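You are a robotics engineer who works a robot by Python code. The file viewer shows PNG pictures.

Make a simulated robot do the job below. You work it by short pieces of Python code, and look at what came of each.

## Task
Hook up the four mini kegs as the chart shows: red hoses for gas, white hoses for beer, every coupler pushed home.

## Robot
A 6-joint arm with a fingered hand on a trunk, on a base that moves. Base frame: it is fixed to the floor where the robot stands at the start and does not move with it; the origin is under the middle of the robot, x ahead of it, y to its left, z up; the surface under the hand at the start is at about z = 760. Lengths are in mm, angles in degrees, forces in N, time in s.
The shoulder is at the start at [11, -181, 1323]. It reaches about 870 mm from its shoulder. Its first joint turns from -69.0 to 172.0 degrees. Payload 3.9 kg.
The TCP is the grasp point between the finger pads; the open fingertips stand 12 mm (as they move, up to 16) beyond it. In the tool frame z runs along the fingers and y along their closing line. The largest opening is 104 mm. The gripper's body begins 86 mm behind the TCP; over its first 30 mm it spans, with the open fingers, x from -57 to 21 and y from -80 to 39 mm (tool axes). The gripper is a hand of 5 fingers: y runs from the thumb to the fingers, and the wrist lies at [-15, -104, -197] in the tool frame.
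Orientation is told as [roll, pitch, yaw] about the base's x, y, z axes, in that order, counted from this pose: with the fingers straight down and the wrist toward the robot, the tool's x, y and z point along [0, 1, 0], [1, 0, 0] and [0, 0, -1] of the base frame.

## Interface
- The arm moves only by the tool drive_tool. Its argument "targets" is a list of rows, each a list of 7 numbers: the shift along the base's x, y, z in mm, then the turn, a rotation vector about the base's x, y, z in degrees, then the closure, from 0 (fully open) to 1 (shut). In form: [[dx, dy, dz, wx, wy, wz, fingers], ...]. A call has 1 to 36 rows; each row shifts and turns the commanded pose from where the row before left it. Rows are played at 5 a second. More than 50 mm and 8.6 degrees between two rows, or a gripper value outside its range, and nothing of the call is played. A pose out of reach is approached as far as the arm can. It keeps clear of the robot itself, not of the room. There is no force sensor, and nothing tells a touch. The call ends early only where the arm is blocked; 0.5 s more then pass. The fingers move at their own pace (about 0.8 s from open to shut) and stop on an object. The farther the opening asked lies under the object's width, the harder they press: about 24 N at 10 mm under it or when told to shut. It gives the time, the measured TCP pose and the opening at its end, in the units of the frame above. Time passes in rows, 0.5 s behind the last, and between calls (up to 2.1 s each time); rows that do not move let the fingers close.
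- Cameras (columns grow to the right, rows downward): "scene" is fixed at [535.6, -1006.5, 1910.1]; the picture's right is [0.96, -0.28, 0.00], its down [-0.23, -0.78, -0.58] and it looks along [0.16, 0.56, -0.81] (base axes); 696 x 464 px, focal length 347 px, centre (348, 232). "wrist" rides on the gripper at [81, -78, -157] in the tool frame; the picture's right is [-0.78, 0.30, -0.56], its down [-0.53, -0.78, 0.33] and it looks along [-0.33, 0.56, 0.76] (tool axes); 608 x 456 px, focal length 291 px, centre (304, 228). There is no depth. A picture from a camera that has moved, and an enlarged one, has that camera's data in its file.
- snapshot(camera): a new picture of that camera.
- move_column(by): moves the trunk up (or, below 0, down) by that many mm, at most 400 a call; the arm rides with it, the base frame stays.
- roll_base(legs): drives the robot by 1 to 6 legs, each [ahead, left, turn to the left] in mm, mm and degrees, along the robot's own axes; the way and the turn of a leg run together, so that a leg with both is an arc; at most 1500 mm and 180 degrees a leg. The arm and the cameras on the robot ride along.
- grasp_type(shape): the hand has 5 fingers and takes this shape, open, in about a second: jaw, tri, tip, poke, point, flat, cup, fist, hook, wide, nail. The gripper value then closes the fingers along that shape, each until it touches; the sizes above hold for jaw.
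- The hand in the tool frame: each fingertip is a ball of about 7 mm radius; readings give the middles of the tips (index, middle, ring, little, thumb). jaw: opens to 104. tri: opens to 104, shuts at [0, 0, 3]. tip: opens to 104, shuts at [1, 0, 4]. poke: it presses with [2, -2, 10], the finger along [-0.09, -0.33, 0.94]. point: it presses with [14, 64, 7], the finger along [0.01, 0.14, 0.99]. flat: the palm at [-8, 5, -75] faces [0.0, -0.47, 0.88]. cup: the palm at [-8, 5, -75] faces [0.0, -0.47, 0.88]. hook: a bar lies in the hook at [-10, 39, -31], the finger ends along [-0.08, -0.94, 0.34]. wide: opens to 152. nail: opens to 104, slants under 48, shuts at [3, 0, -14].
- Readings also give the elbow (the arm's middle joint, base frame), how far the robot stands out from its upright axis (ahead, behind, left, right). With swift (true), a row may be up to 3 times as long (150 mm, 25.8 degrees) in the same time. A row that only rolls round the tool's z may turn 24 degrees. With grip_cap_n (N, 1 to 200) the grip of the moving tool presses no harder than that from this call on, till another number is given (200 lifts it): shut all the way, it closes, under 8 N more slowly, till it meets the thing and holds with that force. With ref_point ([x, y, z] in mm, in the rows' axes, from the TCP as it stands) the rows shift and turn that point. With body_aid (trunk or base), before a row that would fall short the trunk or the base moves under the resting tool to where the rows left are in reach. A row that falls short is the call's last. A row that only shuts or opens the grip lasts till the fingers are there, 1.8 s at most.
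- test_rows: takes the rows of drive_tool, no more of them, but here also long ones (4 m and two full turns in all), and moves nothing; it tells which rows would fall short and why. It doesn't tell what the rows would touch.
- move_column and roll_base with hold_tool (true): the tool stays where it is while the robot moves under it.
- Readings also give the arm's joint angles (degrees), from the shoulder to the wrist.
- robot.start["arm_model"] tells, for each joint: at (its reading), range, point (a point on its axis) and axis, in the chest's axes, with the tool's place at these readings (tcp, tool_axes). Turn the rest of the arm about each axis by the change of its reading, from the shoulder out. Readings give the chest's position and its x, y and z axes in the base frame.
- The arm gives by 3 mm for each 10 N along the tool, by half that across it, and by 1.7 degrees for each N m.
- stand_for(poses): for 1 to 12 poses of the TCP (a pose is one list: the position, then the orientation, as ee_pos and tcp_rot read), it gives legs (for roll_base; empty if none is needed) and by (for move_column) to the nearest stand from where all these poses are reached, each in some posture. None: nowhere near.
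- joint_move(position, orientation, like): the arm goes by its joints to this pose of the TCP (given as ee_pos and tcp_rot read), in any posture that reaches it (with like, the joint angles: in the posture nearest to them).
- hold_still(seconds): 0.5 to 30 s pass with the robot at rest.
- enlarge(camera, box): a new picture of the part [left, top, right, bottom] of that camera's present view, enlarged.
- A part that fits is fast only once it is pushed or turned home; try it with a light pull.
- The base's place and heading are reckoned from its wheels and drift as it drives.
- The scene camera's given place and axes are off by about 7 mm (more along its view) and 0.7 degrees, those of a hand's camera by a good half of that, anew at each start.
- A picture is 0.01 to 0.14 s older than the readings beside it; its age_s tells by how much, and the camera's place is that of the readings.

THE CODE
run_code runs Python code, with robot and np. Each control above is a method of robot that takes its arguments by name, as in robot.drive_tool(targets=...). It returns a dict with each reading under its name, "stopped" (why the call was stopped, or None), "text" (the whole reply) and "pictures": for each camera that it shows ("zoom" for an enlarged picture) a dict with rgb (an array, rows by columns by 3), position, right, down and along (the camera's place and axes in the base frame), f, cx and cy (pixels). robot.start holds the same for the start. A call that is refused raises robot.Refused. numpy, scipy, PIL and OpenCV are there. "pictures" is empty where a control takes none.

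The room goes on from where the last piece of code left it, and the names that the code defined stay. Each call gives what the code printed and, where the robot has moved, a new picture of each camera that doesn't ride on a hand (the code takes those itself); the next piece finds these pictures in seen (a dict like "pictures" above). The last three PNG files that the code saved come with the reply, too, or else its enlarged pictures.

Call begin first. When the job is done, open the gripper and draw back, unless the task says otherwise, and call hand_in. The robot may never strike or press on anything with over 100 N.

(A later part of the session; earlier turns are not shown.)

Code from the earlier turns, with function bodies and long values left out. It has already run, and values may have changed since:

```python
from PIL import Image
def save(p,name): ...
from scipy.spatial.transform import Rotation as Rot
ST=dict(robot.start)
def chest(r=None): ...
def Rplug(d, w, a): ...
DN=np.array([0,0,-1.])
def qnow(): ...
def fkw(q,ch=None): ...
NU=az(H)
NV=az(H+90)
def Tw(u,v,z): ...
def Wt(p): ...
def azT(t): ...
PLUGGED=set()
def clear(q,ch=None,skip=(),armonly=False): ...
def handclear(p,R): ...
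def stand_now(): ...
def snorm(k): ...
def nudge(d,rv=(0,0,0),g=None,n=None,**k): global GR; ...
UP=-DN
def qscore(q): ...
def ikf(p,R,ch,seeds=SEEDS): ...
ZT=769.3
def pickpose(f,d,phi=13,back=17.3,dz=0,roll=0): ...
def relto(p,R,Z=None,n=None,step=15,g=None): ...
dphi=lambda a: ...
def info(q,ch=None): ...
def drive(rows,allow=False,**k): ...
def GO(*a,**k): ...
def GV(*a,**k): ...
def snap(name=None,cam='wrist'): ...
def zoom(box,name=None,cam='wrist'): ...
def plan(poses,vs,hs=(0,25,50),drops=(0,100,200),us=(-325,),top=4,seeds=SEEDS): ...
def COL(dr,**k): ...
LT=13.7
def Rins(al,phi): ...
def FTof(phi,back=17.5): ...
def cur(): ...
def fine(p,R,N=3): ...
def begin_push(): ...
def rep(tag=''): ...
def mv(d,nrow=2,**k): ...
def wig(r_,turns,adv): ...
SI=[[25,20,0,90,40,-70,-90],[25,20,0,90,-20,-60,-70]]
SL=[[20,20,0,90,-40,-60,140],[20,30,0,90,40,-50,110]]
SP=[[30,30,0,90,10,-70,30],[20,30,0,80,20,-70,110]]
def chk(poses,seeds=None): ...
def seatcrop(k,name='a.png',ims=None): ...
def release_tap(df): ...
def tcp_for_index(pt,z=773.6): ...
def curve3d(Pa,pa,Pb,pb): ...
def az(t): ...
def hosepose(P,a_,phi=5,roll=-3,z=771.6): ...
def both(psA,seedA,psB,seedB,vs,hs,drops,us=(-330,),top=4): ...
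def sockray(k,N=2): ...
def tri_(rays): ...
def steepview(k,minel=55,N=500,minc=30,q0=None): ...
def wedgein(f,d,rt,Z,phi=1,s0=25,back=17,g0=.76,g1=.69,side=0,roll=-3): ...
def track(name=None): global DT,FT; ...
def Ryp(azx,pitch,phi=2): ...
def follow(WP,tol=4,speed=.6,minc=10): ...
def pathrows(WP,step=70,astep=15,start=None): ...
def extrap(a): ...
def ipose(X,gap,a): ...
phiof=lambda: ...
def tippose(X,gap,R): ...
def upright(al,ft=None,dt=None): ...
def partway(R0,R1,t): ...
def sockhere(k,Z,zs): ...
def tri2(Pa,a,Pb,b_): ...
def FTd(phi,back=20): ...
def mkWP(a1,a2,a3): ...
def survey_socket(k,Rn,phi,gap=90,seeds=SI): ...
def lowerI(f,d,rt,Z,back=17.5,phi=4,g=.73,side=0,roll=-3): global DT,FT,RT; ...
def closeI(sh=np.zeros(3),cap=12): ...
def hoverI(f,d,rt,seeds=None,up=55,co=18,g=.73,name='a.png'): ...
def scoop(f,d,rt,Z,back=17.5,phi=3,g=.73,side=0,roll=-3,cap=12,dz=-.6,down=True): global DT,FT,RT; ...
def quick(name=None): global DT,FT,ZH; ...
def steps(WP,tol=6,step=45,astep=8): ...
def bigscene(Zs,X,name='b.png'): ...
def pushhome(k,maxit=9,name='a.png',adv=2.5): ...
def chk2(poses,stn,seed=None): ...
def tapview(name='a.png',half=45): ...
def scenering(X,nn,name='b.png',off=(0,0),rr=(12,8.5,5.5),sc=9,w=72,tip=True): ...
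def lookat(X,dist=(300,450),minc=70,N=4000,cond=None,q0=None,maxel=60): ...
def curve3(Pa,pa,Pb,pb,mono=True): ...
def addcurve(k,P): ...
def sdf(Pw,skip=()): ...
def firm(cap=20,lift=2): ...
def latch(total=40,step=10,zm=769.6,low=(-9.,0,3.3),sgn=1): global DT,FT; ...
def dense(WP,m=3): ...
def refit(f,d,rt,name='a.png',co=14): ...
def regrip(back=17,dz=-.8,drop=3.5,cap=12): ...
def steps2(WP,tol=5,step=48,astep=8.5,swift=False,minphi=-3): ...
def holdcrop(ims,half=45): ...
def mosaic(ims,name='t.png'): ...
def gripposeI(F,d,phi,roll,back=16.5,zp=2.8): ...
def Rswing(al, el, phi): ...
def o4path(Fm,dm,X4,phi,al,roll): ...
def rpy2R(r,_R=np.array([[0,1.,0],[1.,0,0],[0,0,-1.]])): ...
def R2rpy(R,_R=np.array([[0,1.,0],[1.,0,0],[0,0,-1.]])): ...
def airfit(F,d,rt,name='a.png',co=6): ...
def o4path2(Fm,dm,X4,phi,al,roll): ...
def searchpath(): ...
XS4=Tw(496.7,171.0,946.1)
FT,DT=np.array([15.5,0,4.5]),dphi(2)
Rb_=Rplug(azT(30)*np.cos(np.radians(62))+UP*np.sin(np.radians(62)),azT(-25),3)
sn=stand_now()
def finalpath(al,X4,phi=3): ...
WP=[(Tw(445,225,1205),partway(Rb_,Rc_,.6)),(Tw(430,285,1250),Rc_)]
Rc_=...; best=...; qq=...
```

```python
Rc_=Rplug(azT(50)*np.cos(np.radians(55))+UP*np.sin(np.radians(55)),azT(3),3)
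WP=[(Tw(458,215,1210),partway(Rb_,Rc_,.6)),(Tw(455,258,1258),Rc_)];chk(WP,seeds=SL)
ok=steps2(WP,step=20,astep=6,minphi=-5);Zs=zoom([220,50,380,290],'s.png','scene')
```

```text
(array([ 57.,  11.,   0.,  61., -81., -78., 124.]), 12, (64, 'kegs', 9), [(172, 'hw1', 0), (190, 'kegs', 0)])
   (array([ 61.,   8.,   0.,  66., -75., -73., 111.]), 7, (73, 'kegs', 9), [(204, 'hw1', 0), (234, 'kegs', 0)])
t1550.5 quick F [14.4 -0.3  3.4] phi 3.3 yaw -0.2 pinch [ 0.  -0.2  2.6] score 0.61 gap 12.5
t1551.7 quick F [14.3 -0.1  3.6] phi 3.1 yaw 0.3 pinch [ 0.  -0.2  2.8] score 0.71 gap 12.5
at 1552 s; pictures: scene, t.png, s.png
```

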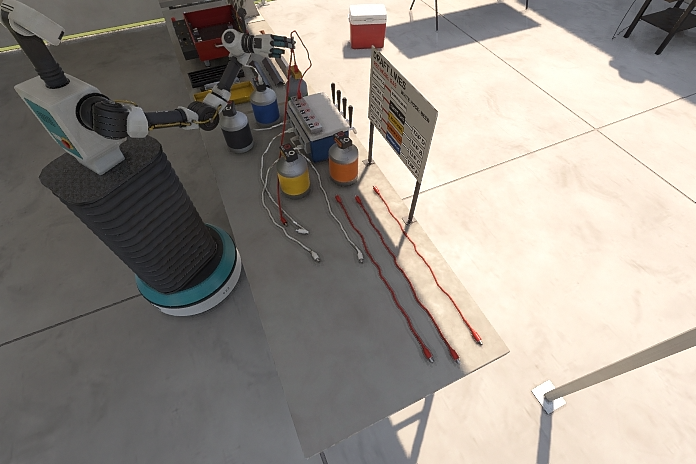

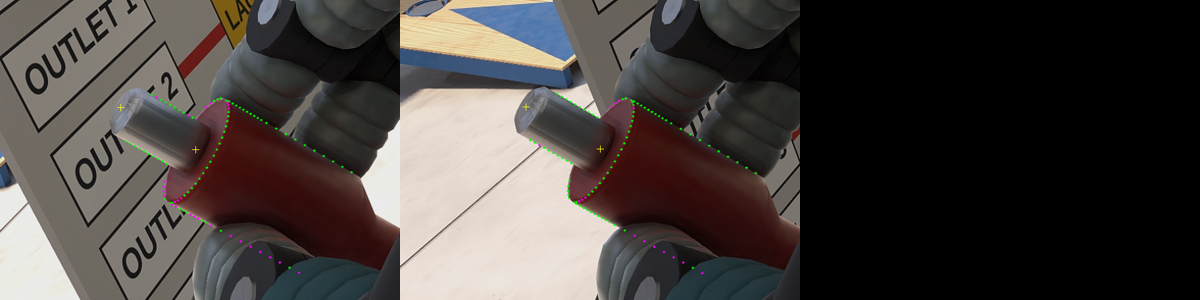

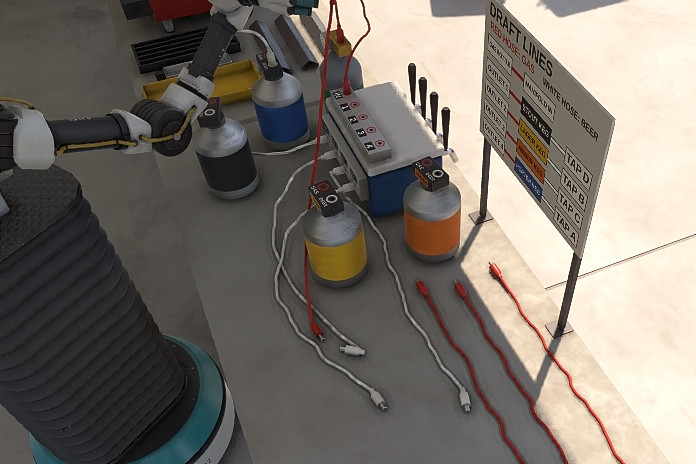

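```python
n=snorm('o4');XS=XS4.copy()
FP=finalpath(-42,XS4);FP[3]=(FP[3][0]+[0,0,-10],FP[3][1]);chk(FP[:4],seeds=SL)
ok=steps2([(Tw(455,200,1190),Rswing(-22,45,3))]+FP[:4],step=45,astep=8.4,minphi=-5,tol=6);Zs=zoom([250,80,350,190],'s.png','scene')
```

```text
(array([  47.,   20.,    0.,   49., -109.,  -75.,  132.]), 24, (87, 'box', 15), [(108, 'kegs', 0), (131, 'box', 0)])
   (array([  36.,   25.,    0.,   60., -109.,  -56.,   99.]), 33, (92, 'kegl', 12), [(97, 'man', 12), (100, 'box', 12)])
   (array([ 31.,  27.,   0.,  67., -92., -37.,  52.]), 25, (87, 'kegl', 13), [(86, 'box', 12), (93, 'man', 7)])
   (array([ 32.,  22.,   0.,  68., -53., -34., -17.]), 22, (86, 'kegs', 15), [(42, 'man', 5), (62, 'box', 5)])
t1553.4 quick F [14.7 -0.2  3.2] phi 3.5 yaw 1.3 pinch [ 0.  -0.5  2.3] score 0.65 gap 12.5
t1554.7 quick F [14.1  0.1  3.6] phi 1.7 yaw 0.8 pinch [ 0.  -0.1  3.2] score 0.72 gap 12.2
t1556.1 quick F [14.3  0.2  3.8] phi 2.5 yaw 1.3 pinch [ 0.  -0.1  3.2] score 0.66 gap 12.2
t1558.4 quick F [14.5  0.2  3.7] phi 2.7 yaw 0.7 pinch [ 0. -0.  3.] score 0.73 gap 12.3
t1560.1 quick F [14.4  0.2  4. ] phi 3.2 yaw 0.6 pinch [0.  0.  3.2] score 0.74 gap 12.3
at 1560 s; pictures: scene, t.png, s.png
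```

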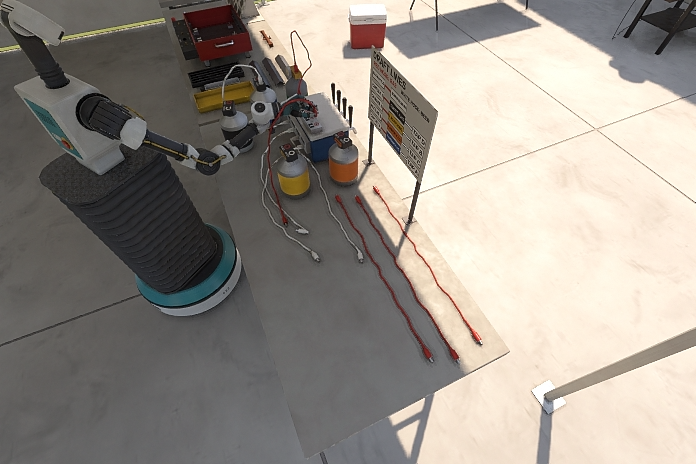

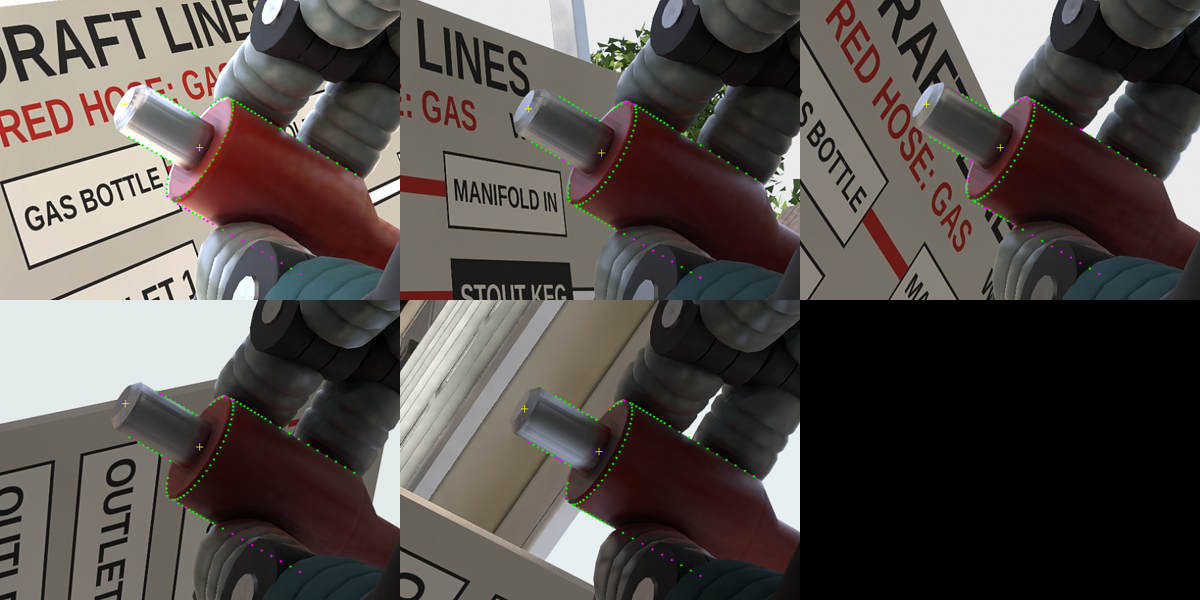

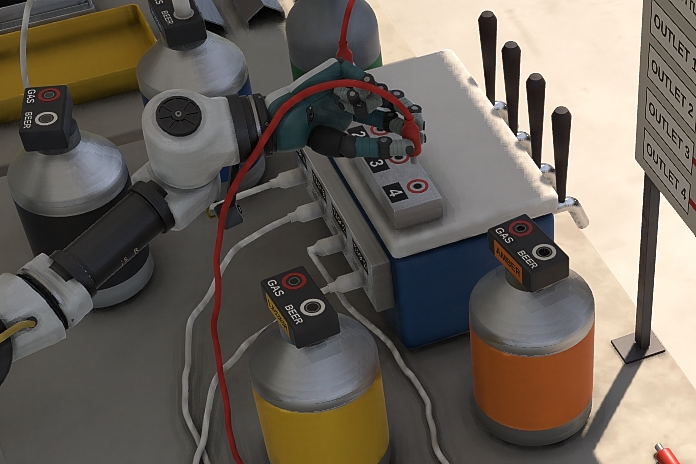

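```python
Rn=upright(-42)
drive(pathrows([tippose(XS,12,Rn)],step=12,astep=5));quick('b.png');Rn=upright(-42)
fine(*tippose(XS,3,Rn),N=2);begin_push();rep()
Zs=scenering(XS,n,'s.png',rr=(12,4.6),w=64,sc=10)
```

```text
t1561.0 quick F [14.8  0.4  4.3] phi 4.9 yaw 1.7 pinch [ 0.  -0.1  3. ] score 0.65 gap 12.4
  fine [-0.3  1.  -8.9] [-0.2  2.2 -0.4]
   tip 3.7 deficit 0.4 side [0.6 0.1 0. ] lat [ 0.7 -0.5  0. ] gap 12.8 idx [ 8.5 12.9  4.7] th [  0.7 -14.    1.7]
px per mm: u [12.5 -3.6] v [-5.  -7.8] z [ -1.1 -11.3]
at 1564 s; pictures: scene, b.png, s.png
```

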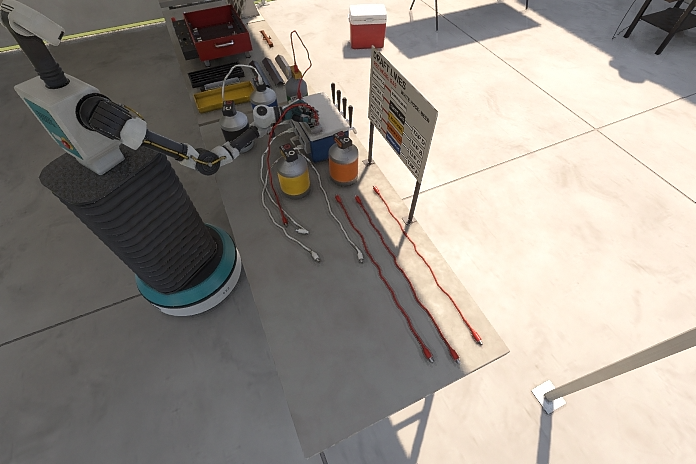

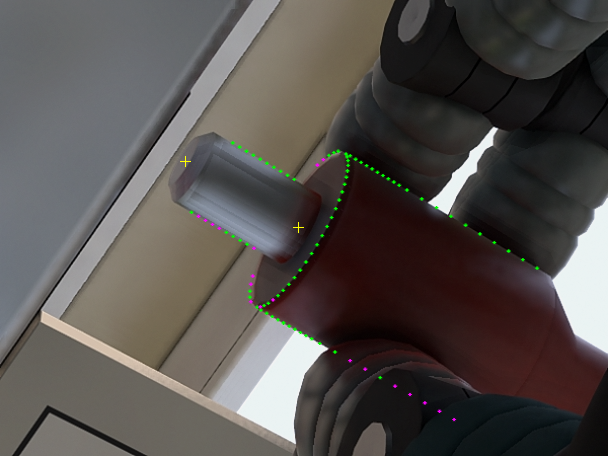

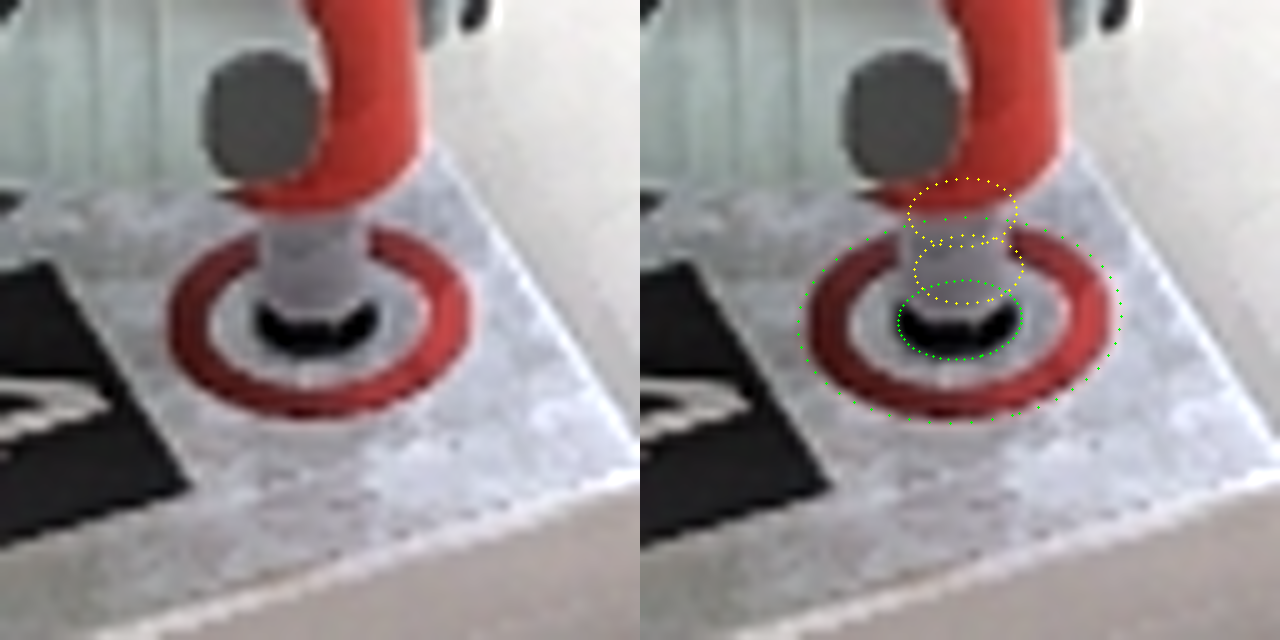

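```python
for i in range(4):
    mv(-n*2.8);g_,df,sd=rep()
    if df>2.5: break
Zs=scenering(XS,n,'s.png',rr=(12,),w=64,sc=10,tip=False)
```

```text
tip -0.0 deficit -0.6 side [-0.8  0.7  0. ] lat [-0.7  0.2  0. ] gap 12.7 idx [ 8.5 12.9  4.7] th [  0.7 -14.    1.7]
   tip -2.5 deficit -0.2 side [-0.3  1.6  0. ] lat [-0.1  1.   0. ] gap 12.7 idx [ 8.5 12.9  4.7] th [  0.7 -14.    1.7]
   tip -4.4 deficit 0.6 side [-1.5  1.9  0. ] lat [-1.3  1.4  0. ] gap 12.7 idx [ 8.5 12.9  4.7] th [  0.7 -14.    1.7]
   tip -6.5 deficit 1.4 side [-0.2  0.8  0. ] lat [0.1 0.3 0. ] gap 12.7 idx [ 8.5 12.9  4.7] th [  0.7 -13.7   2.7]
px per mm: u [12.5 -3.6] v [-5.  -7.8] z [ -1.1 -11.3]
at 1567 s; pictures: scene, s.png
```

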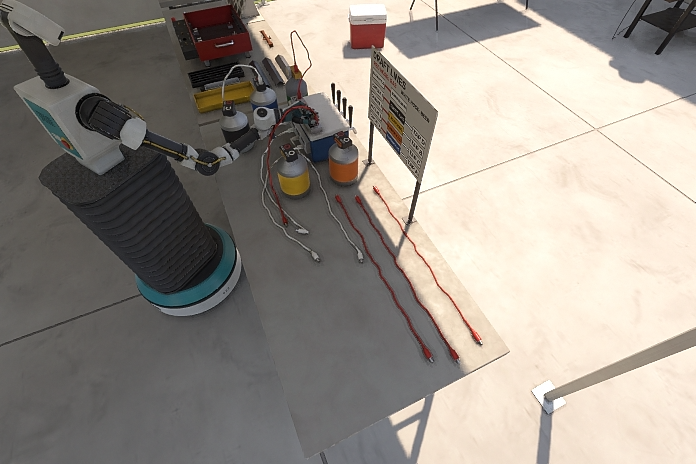

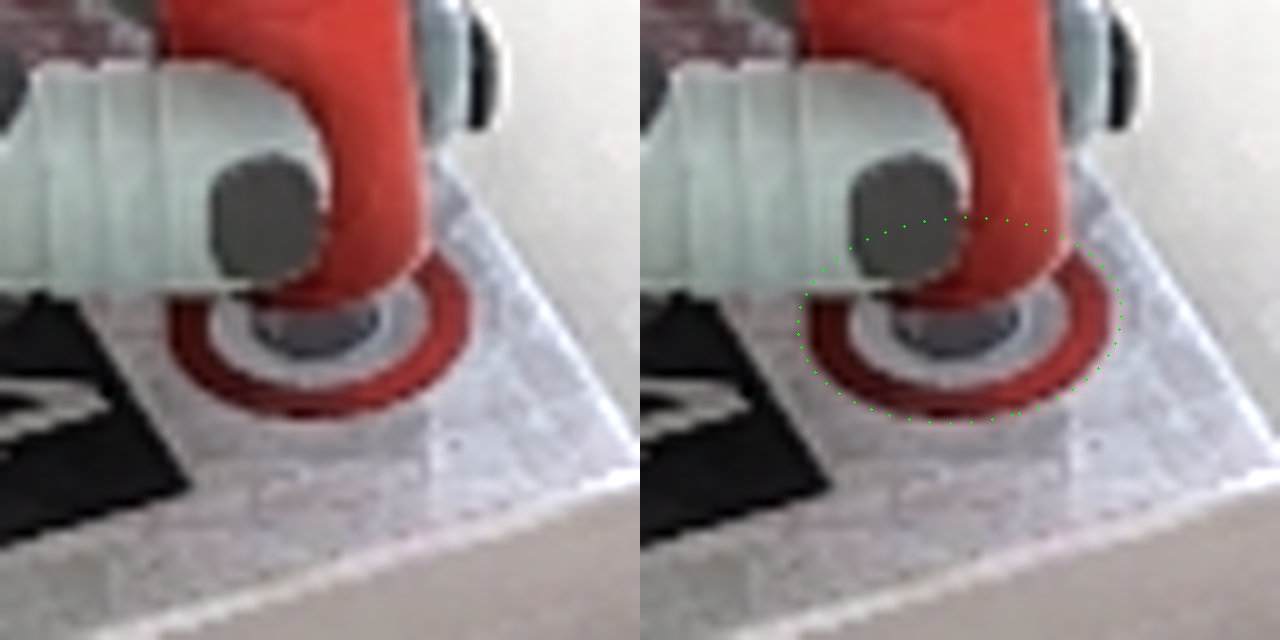

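```python
wig(1.0,1,2.5);g_,df,sd=rep()
def regrip_socket(al,depth,phi=24,back=20.5,cap=30,lat=None):
    global FT,DT
    p,R=cur();Fp=p+R@FT;Fp=np.array([Fp[0],Fp[1],XS[2]+LT-depth]) if lat is None else XS+n*(LT-depth)
    Rn=Rins(al,phi);ft=FTd(phi,back);ft[1]=0;pt=Fp-Rn@ft
    chk([(pt,Rn),(pt-n*6,Rn)],seeds=SI)
    nudge([0,0,0],g=.77);relto(pt,Rn,step=4);fine(pt,Rn,N=2)
    nudge([0,0,0],g=1.,grip_cap_n=cap);FT,DT=ft,dphi(phi);print('regripped',ST['finger_gap'],ST['fingertips'][0],ST['fingertips'][1],ST['fingertips'][4])
regrip_socket(-40,8.5)
seatcrop('o4','a.png');Zs=scenering(XS,n,'s.png',rr=(12,),w=64,sc=10,tip=False)
```

```text
tip -8.4 deficit 2.0 side [-1.2  0.   0. ] lat [-0.8 -0.6  0. ] gap 13.6 idx [ 7.9 12.6  3.7] th [  0.7 -13.7   2.7]
   (array([ 34.,  24.,   0.,  75., -19., -46., -34.]), 31, (105, 'kegs', 13), [(27, 'man', 9), (47, 'box', 8)])
   (array([ 34.,  24.,   0.,  74., -19., -45., -34.]), 31, (104, 'kegs', 15), [(21, 'man', 9), (41, 'box', 8)])
  fine [-0.5 -0.8 -1.4] [-0.2 -0.2  0. ]
regripped 12.6 [9.4, 14.7, 4.6] [-8.9, 13.6, 2.3] [-0.2, -12.2, 3.6]
px per mm: u [12.5 -3.6] v [-5.  -7.8] z [ -1.1 -11.3]
at 1574 s; pictures: scene, a.png, s.png
```

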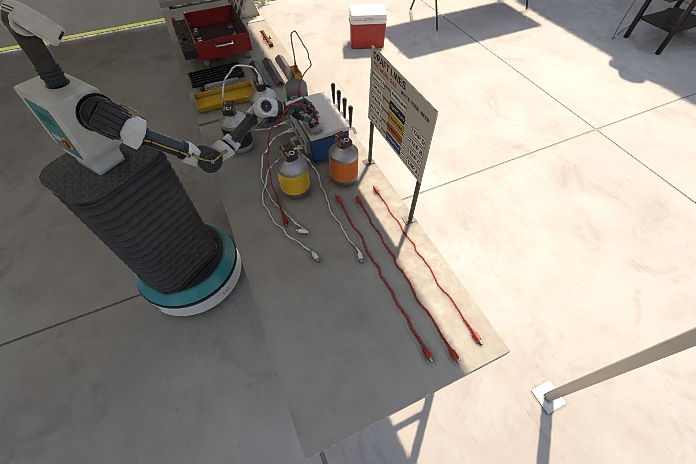

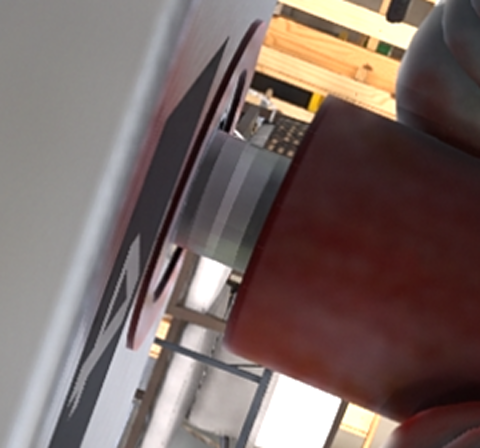

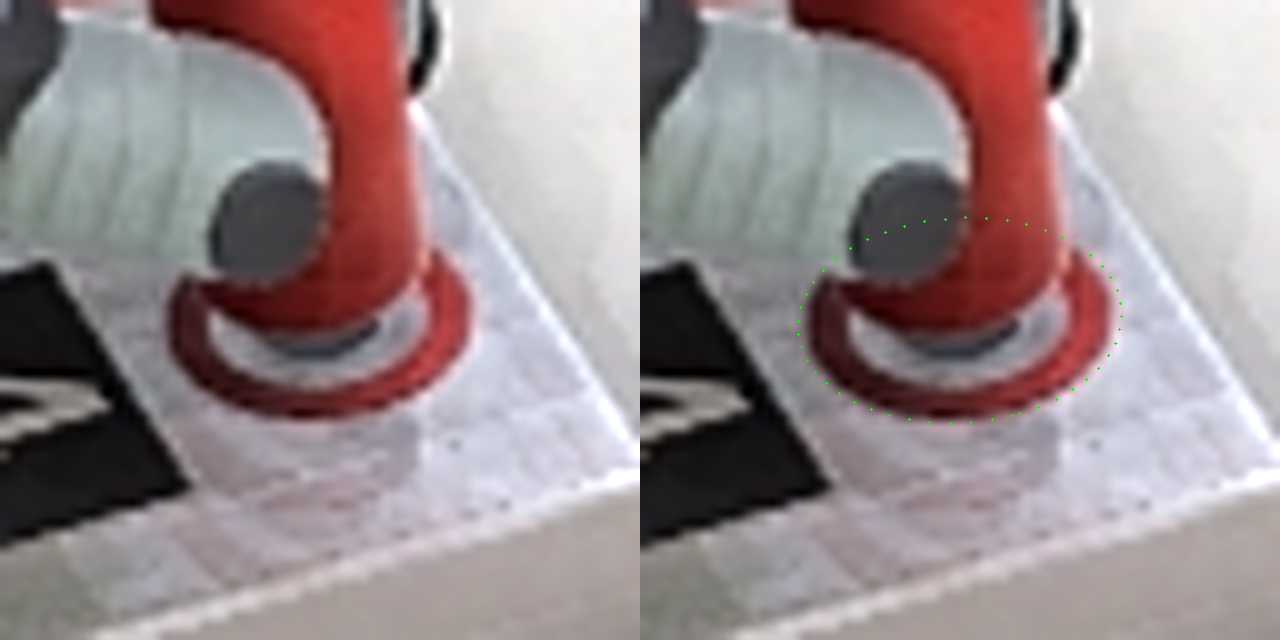

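```python
g_,df=pushhome('o4');Zs=scenering(XS,n,'s.png',rr=(12,),w=64,sc=10,tip=False)
```

```text
start tip -8.9 deficit 0.1 side [-0.1 -0.1  0. ] lat [-1.1 -1.   0. ] gap 11.7 idx [ 7.4 13.9  4. ] th [ -0.4 -11.7   1.5]
   tip -9.6 deficit 1.9 side [-0.3  0.3  0. ] lat [-1.1 -0.9  0. ] gap 12.0 idx [ 7.4 13.9  4. ] th [ -1.7 -12.    1.8]
   tip -9.9 deficit 4.1 side [0.  0.9 0. ] lat [-0.8 -0.2  0. ] gap 12.1 idx [ 7.4 13.9  4. ] th [ -1.7 -12.    1.8]
   tip -10.0 deficit 6.5 side [0.1 1.3 0. ] lat [-0.5  0.2  0. ] gap 11.5 idx [10.4 12.6  3.9] th [ -1.7 -12.    1.8]
   tip -11.0 deficit 6.5 side [-0.2  1.2  0. ] lat [-0.9  0.1  0. ] gap 10.8 idx [ 8.8 12.6  4.6] th [ -0.4 -11.6   1.9]
   tip -12.0 deficit 6.5 side [-0.4  0.3  0. ] lat [-1.1 -0.8  0. ] gap 10.9 idx [ 9.3 13.   2.6] th [ -0.4 -11.6   1.9]
   tip -13.3 deficit 6.2 side [-0.7  0.9  0. ] lat [-1.5 -0.3  0. ] gap 11.3 idx [ 6.8 13.2  3.3] th [ -0.9 -12.5   2.3]
   tip -14.0 deficit 6.5 side [-0.6  1.5  0. ] lat [-1.4  0.4  0. ] gap 11.2 idx [ 6.8 13.2  3.3] th [ -0.9 -12.5   2.3]
   tip -15.2 deficit 6.3 side [-0.1  0.4  0. ] lat [-0.9 -0.8  0. ] gap 10.7 idx [ 6.8 13.2  3.3] th [ -2.5 -11.6   3.1]
px per mm: u [12.5 -3.6] v [-5.  -7.8] z [ -1.1 -11.3]
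at 1588 s; pictures: scene, a.png, s.png
```

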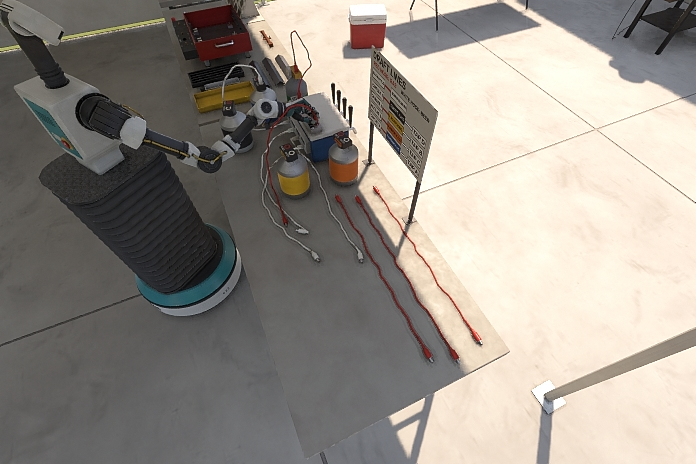

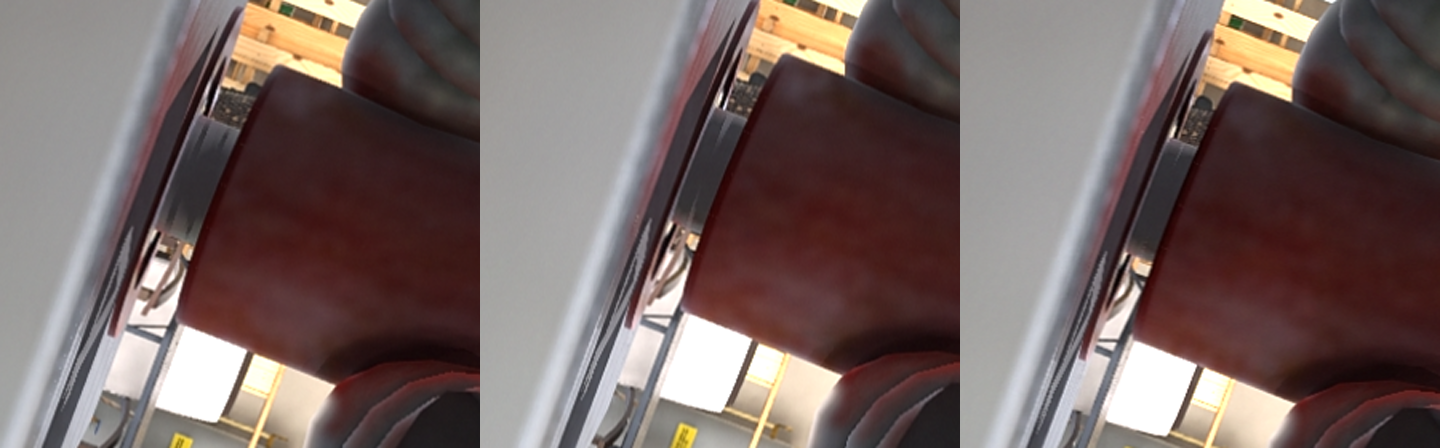

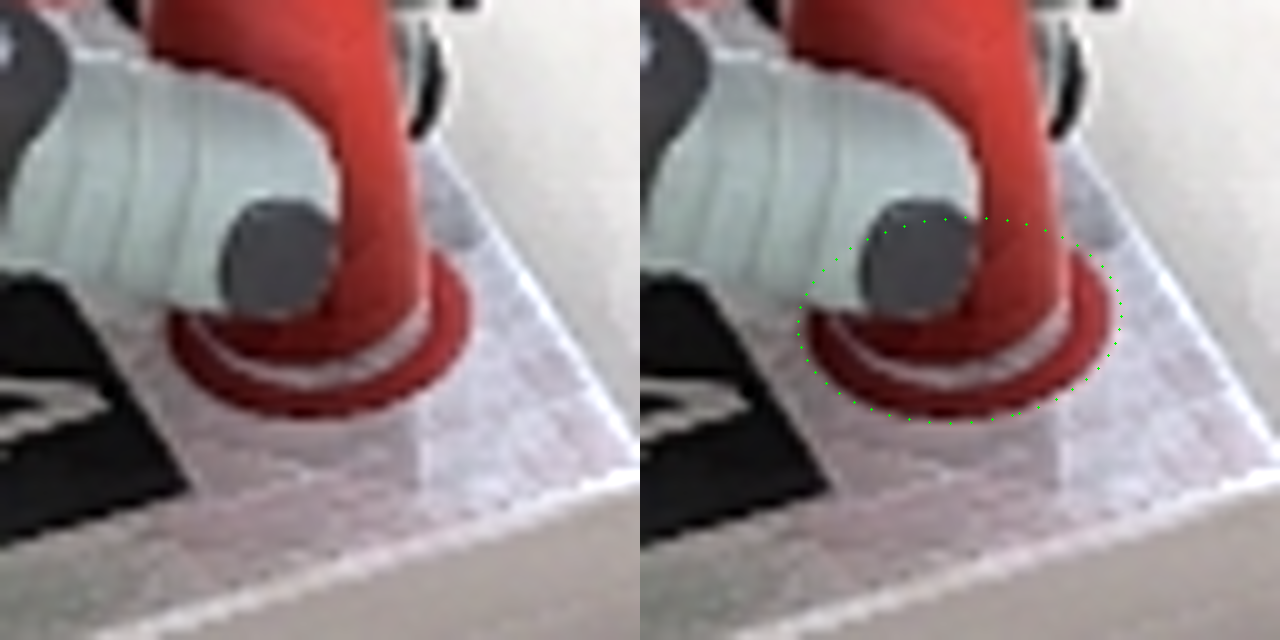

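```python
def pushmore(k,N=4,adv=1.5,r_=1.6,name='a.png'):
    ims=[]
    for i in range(N):
        wig(r_,1,adv);g_,df,sd=rep();seatcrop(k,ims=ims)
        if df>9.5: break
    Image.fromarray(np.hstack(ims[-3:])).save(name);return g_,df
g_,df=pushmore('o4',3);Zs=scenering(XS,n,'s.png',rr=(12,),w=64,sc=10,tip=False)
```

```text
tip -15.0 deficit 8.0 side [-0.1  1.3  0. ] lat [-0.8  0.2  0. ] gap 10.7 idx [ 5.8 13.1  4.8] th [ -2.5 -11.6   3.1]
   tip -16.8 deficit 7.6 side [-0.3  1.1  0. ] lat [-0.9 -0.   0. ] gap 10.7 idx [ 5.8 13.1  4.8] th [ -2.5 -11.6   3.1]
   tip -17.2 deficit 8.8 side [-0.   0.5  0. ] lat [-0.7 -0.5  0. ] gap 10.6 idx [ 5.8 13.1  4.8] th [ -2.5 -11.6   3.1]
px per mm: u [12.5 -3.6] v [-5.  -7.8] z [ -1.1 -11.3]
at 1593 s; pictures: scene, a.png, s.png
```

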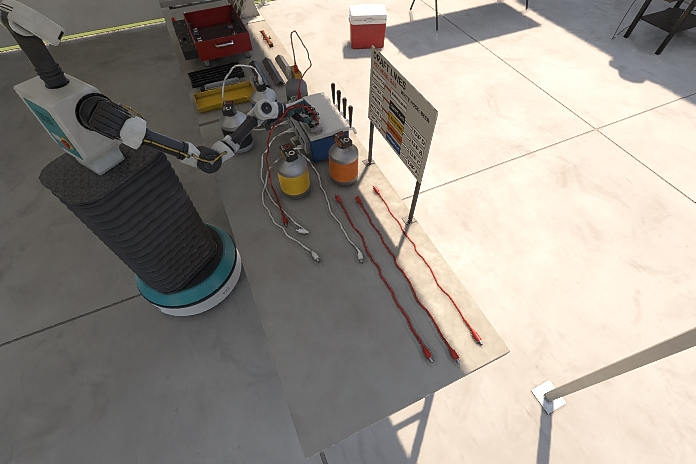

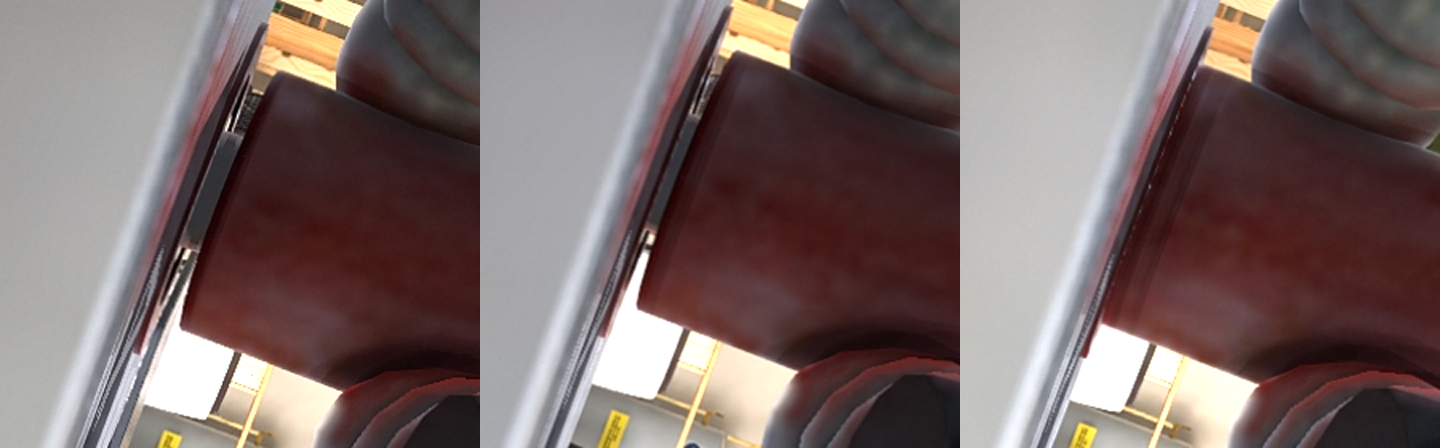

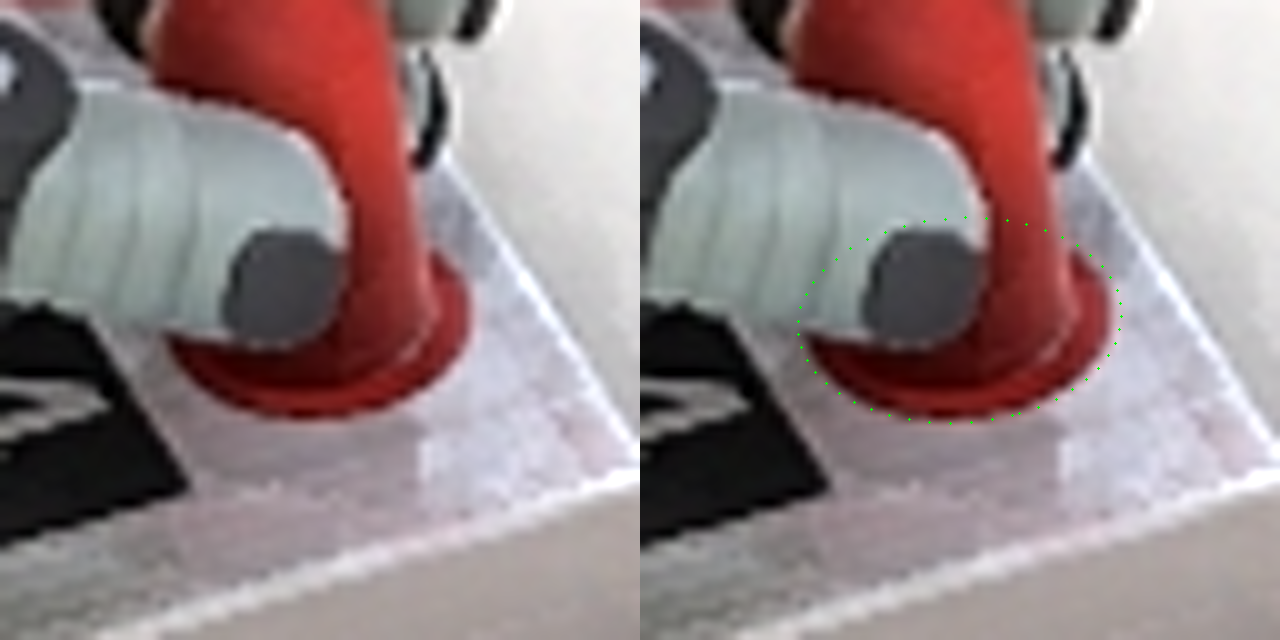

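```python
ims=[]
wig(1.4,1,.8);g_,df,sd=rep();seatcrop('o4',ims=ims)
def letgo(k,df,al,ims,dist=45):
    mv(n*(df-.5),3);seatcrop(k,ims=ims);nudge([0,0,0],g=.72);nudge(-azT(al)*dist+[0,0,8],n=4);seatcrop(k,ims=ims);mosaic(ims,'a.png');PLUGGED.add(k)
letgo('o4',df,-40,ims);Zs=zoom([240,70,360,250],'s.png','scene')
```

```text
tip -17.4 deficit 9.3 side [-0.1  1.1  0. ] lat [-0.8  0.1  0. ] gap 10.6 idx [ 5.8 13.1  4.8] th [ -2.5 -11.6   3.1]
at 1598 s; pictures: scene, a.png, s.png
```

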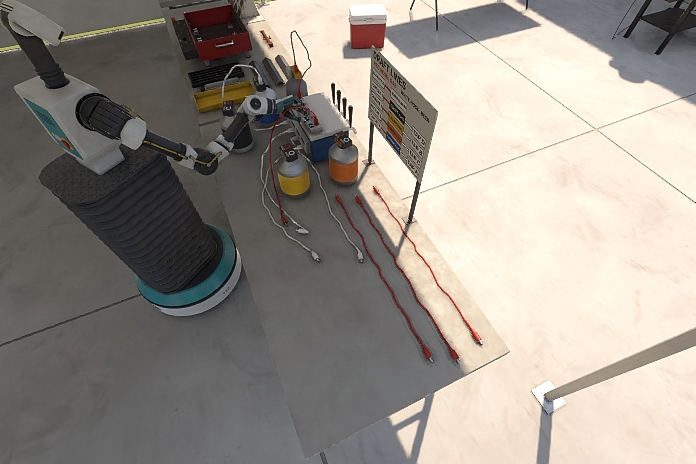

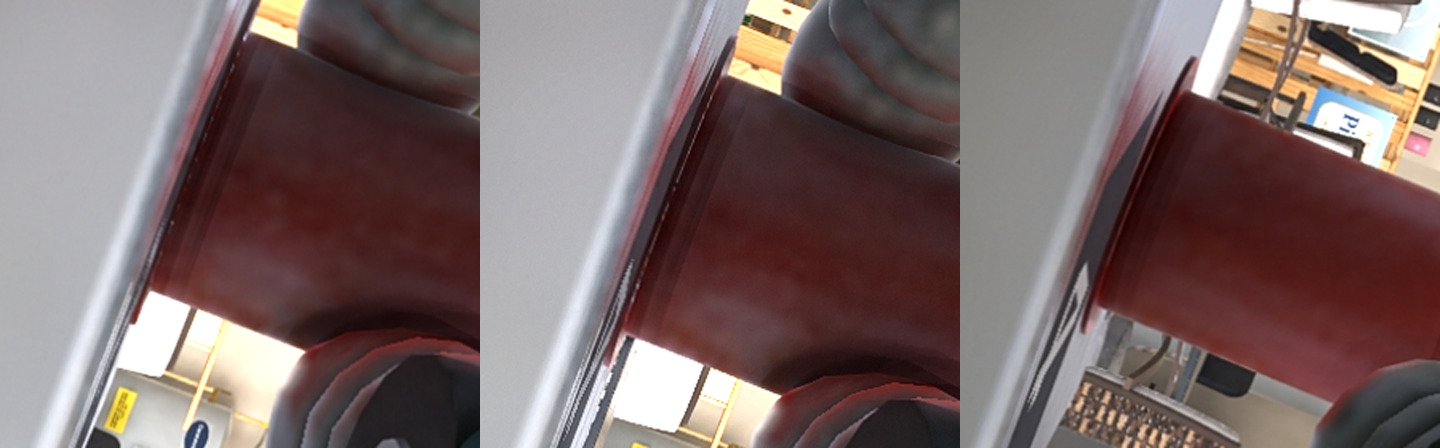

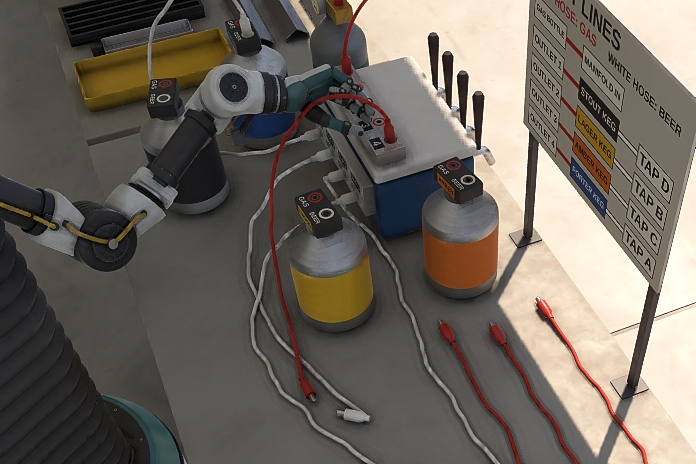

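```python
p,R=cur()
WP=[(p+NV*35-NU*15+[0,0,15],R),(p+NV*75-NU*25+[0,0,70],R),(p+NV*85-NU*30+[0,0,170],Rot.from_rotvec(R[:,1]*np.radians(-15)).as_matrix()@R)]
chk(WP,seeds=SI)
for w_ in WP: GO(*w_,step=25)
Zs=zoom([240,70,360,250],'s.png','scene');W=snap();save(W,'w.png')
```

```text
(array([ 33.,  14.,   0.,  84., -28., -55., -36.]), 17, (39, 'kegs', 13), [(48, 'man', 9), (64, 'box', 9)])
   (array([ 40.,   8.,   0.,  85., -31., -62., -42.]), 8, (43, 'kegs', 12), [(55, 'kegs', 12), (95, 'plIN', 15)])
   (array([ 45.,   5.,   0.,  87., -41., -58., -51.]), 3, (55, 'kegs', 11), [(94, 'kegs', 12), (163, 'plIN', 15)])
t 1599.3 pos [702.2, 338.0, 988.3] rot [-66.3, 0.2, 58.0] gap 30.7 q [33.1, 13.6, 0.0, 84.8, -28.0, -55.1, -36.6] base [-73.1, 244.5, 43.6] stop None
t 1600.4 pos [687.8, 376.7, 1043.3] rot [-66.3, 0.3, 58.0] gap 30.7 q [40.4, 7.7, 0.0, 85.9, -31.0, -61.9, -42.2] base [-73.1, 244.5, 43.6] stop None
t 1602.0 pos [680.4, 384.3, 1143.6] rot [-81.1, -0.1, 58.1] gap 30.7 q [45.4, 4.4, 0.0, 87.9, -41.3, -58.5, -51.2] base [-73.1, 244.5, 43.6] stop None
at 1602 s; pictures: scene, s.png, w.png
```

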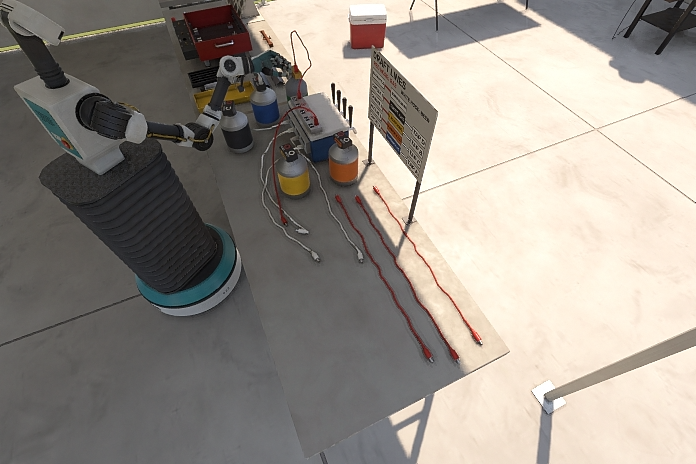

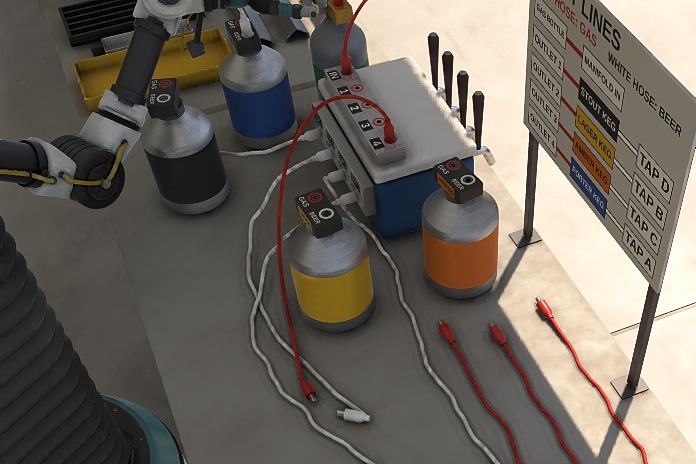

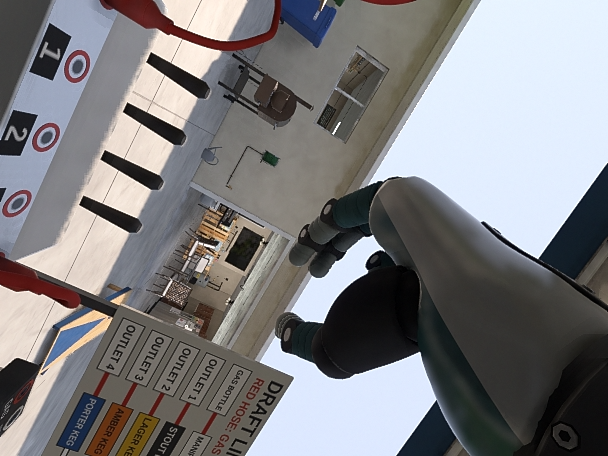

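```python
addcurve('r2',[(497,171,991),(470,170,1040),(420,165,1060),(370,155,1030),(320,130,950),(270,80,850),(235,0,780),(222,-150,768)])
COL(0)
qv=lookat(Tw(380,140,980),dist=(280,420),N=20000,maxel=80,minc=60,cond=lambda p,R,c:Wt(c)[0]<330)
print(info(qv));GV(*fkw(qv),q1=qv,minc=35);W=snap();save(W,'w.png');Zs=zoom([240,70,360,250],'s.png','scene')
```

```text
stand (-338, 252, 35.5, 0.0) None
q[25, 14, 0, 107, -26, -91, -32] T[313, 174, 1111] det -0.92 d[-23, 14, -96] z[39, -69, -61] cl(120, 'hr2', 9)
t 1605.6 pos [580.8, 256.0, 1113.7] rot [-51.9, 6.3, 42.8] gap 30.7 q [25.6, 13.0, 0.0, 107.8, -27.1, -91.4, -33.1] base [-73.1, 244.5, 43.6] stop None
at 1606 s; pictures: scene, w.png, s.png
```

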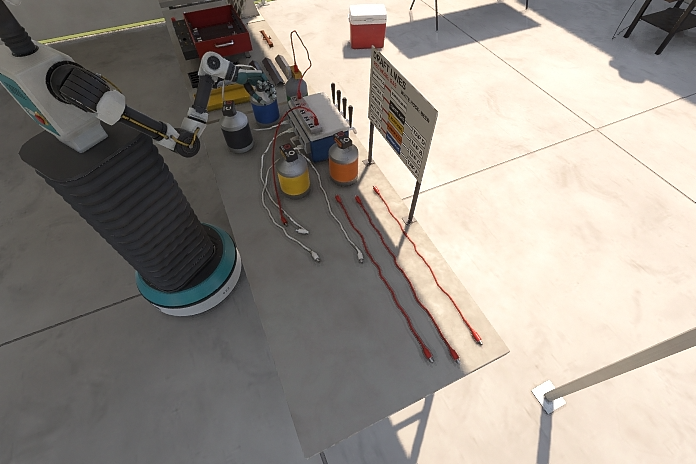

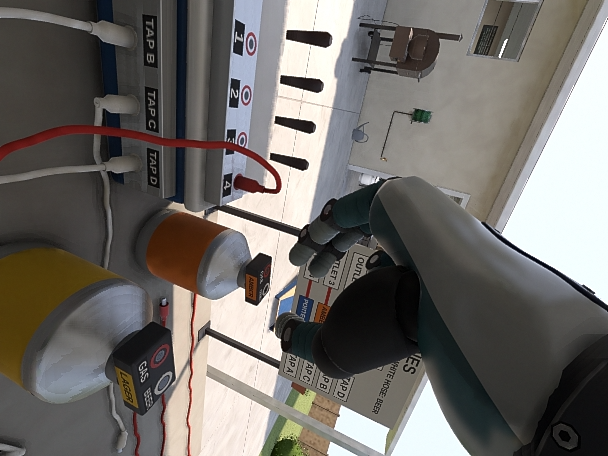

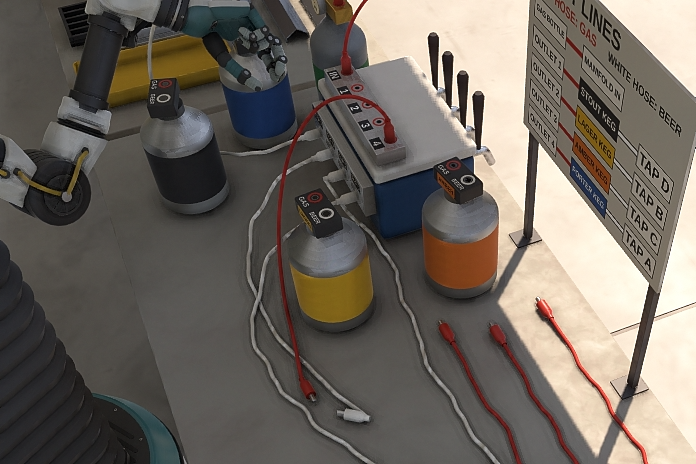

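```python
curve3(Zs,[(387,120),(375,106),(358,98),(338,96),(316,104),(298,130),(285,170),(279,220),(281,275)],W,[(265,189),(278,188),(277,177),(264,162),(245,152),(225,145),(170,142),(130,134),(90,129),(60,132),(30,140),(0,152)])
```

```text
(387, 120) [(np.float64(0.0), np.float64(4.1), [497.0, 174.0, 988.0]), (np.float64(3.6), np.float64(0.3), [507.0, 210.0, 957.0])]
(375, 106) [(np.float64(0.8), np.float64(0.2), [480.0, 184.0, 1009.0]), (np.float64(2.6), np.float64(0.1), [486.0, 205.0, 993.0])]
(358, 98) [(np.float64(1.8), np.float64(0.0), [457.0, 201.0, 1020.0]), (np.float64(2.1), np.float64(0.1), [458.0, 204.0, 1018.0])]
(338, 96) [(np.float64(0.8), np.float64(0.2), [424.0, 200.0, 1034.0]), (np.float64(2.6), np.float64(0.1), [428.0, 217.0, 1023.0])]
(316, 104) [(np.float64(0.0), np.float64(11.7), [392.0, 206.0, 1039.0]), (np.float64(4.3), np.float64(0.3), [393.0, 233.0, 1007.0])]
(298, 130) [(np.float64(6.0), np.float64(0.4), [354.0, 232.0, 968.0])]
(285, 170) [(np.float64(8.8), np.float64(0.1), [318.0, 226.0, 901.0])]
(279, 220) []
(281, 275) []
at 1606 s; pictures: none, as the robot has not moved
```

```python
addcurve('r2',[(497,171,991),(480,184,1009),(457,202,1019),(428,217,1023),(393,233,1007),(354,232,968),(318,226,901),(280,170,820),(250,90,775),(225,-150,768)])
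Zs2=zoom([320,175,400,235],'s.png','scene')
def Rnose(pa,el,al,phi=3): return Rplug(azT(pa)*np.cos(np.radians(el))+UP*np.sin(np.radians(el)),azT(al),phi)
def Rpitch(pa,el,roll=0,phi=3):
    d=azT(pa)*np.cos(np.radians(el))+UP*np.sin(np.radians(el));w=DN*np.cos(np.radians(el))+azT(pa)*np.sin(np.radians(el))
    return Rplug(d,Rot.from_rotvec(d*np.radians(roll)).as_matrix()@w,phi)
print(Wt(Rpitch(90,50,-40)[:,2]+NU*300.7),Wt(Rpitch(90,50,-75)[:,2]+NU*300.7))
fr3=Tw(455+4,-142+15,ZT);dr3=azT(92)
pp,Rp=pickpose(fr3,dr3,3,17,-.8,-3)
LP=[(pp,Rp),(Tw(455,-150,850),Rpitch(90,25,-10)),(Tw(452,-150,960),Rpitch(90,45,-30)),(Tw(452,-130,1090),Rpitch(90,55,-55)),(Tw(452,-40,1160),Rpitch(88,55,-70)),(Tw(452,60,1200),Rpitch(85,55,-75))]
for p,R in LP: print(Wt(p).round(),handclear(p,R)[:2])
o=plan(LP,range(-300,301,50),hs=(20,35,50,65),drops=(0,60,120),us=(-335,),seeds=SP,top=5)
```

```text
[ 0.6  0.6 -0.5] [ 1.   0.2 -0.1]
[ 459. -144.  772.] [(23, 'kegl', 12), (32, 'table', 8)]
[ 455. -150.  850.] [(99, 'table', 11), (101, 'kega', 9)]
[ 452. -150.  960.] [(120, 'kegl', 8), (135, 'kega', 8)]
[ 452. -130. 1090.] [(131, 'kegl', 1), (169, 'kega', 8)]
[ 452.  -40. 1160.] [(106, 'kegl', 0), (184, 'kega', 11)]
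[ 452.   60. 1200.] [(133, 'kegl', 0), (205, 'hr2', 7)]
   (7.7, 8, (29, 'kegl', 15), (-335, -150, 50, 60), [[28, 32, 47, 8, -43, 38], [6, 46, 73, 26, -32, 62], [-10, 56, 79, -38, -22, 153], [1, 49, 91, -45, -51, 150], [28, 25, 78, -71, -58, 136], [48, 12, 56, -92, -63, 142]])
   (7.0, 7, (29, 'kegl', 15), (-335, -200, 50, 60), [[35, 27, 40, 1, -42, 40], [14, 39, 70, 20, -36, 60], [1, 45, 80, -27, -25, 128], [11, 38, 87, -50, -49, 140], [35, 18, 70, -79, -57, 138], [55, 8, 41, -99, -66, 149]])
   (7.0, 7, (29, 'kegl', 15), (-335, -200, 50, 120), [[30, 32, 60, 6, -56, 40], [11, 47, 83, 23, -43, 66], [-3, 56, 92, -17, -33, 129], [14, 43, 96, -39, -55, 131], [40, 19, 78, -72, -58, 126], [59, 8, 50, -94, -64, 138]])
   (1.8, 2, (29, 'kegl', 15), (-335, -250, 50, 120), [[38, 26, 53, -1, -55, 41], [20, 38, 79, 17, -48, 62], [9, 43, 91, -14, -38, 109], [24, 31, 91, -46, -52, 123], [46, 13, 68, -80, -58, 130], [68, 4, 32, -101, -68, 147]])
   (0.9, 1, (31, 'kegl', 15), (-335, 0, 35, 120), [[34, 34, 56, 20, -51, 19], [18, 49, 74, 49, -40, 35], [-1, 59, 84, 0, -13, 111], [6, 56, 94, -33, -39, 143], [32, 25, 89, -56, -49, 121], [47, 8, 75, -81, -52, 125]])
at 1606 s; pictures: s.png
```

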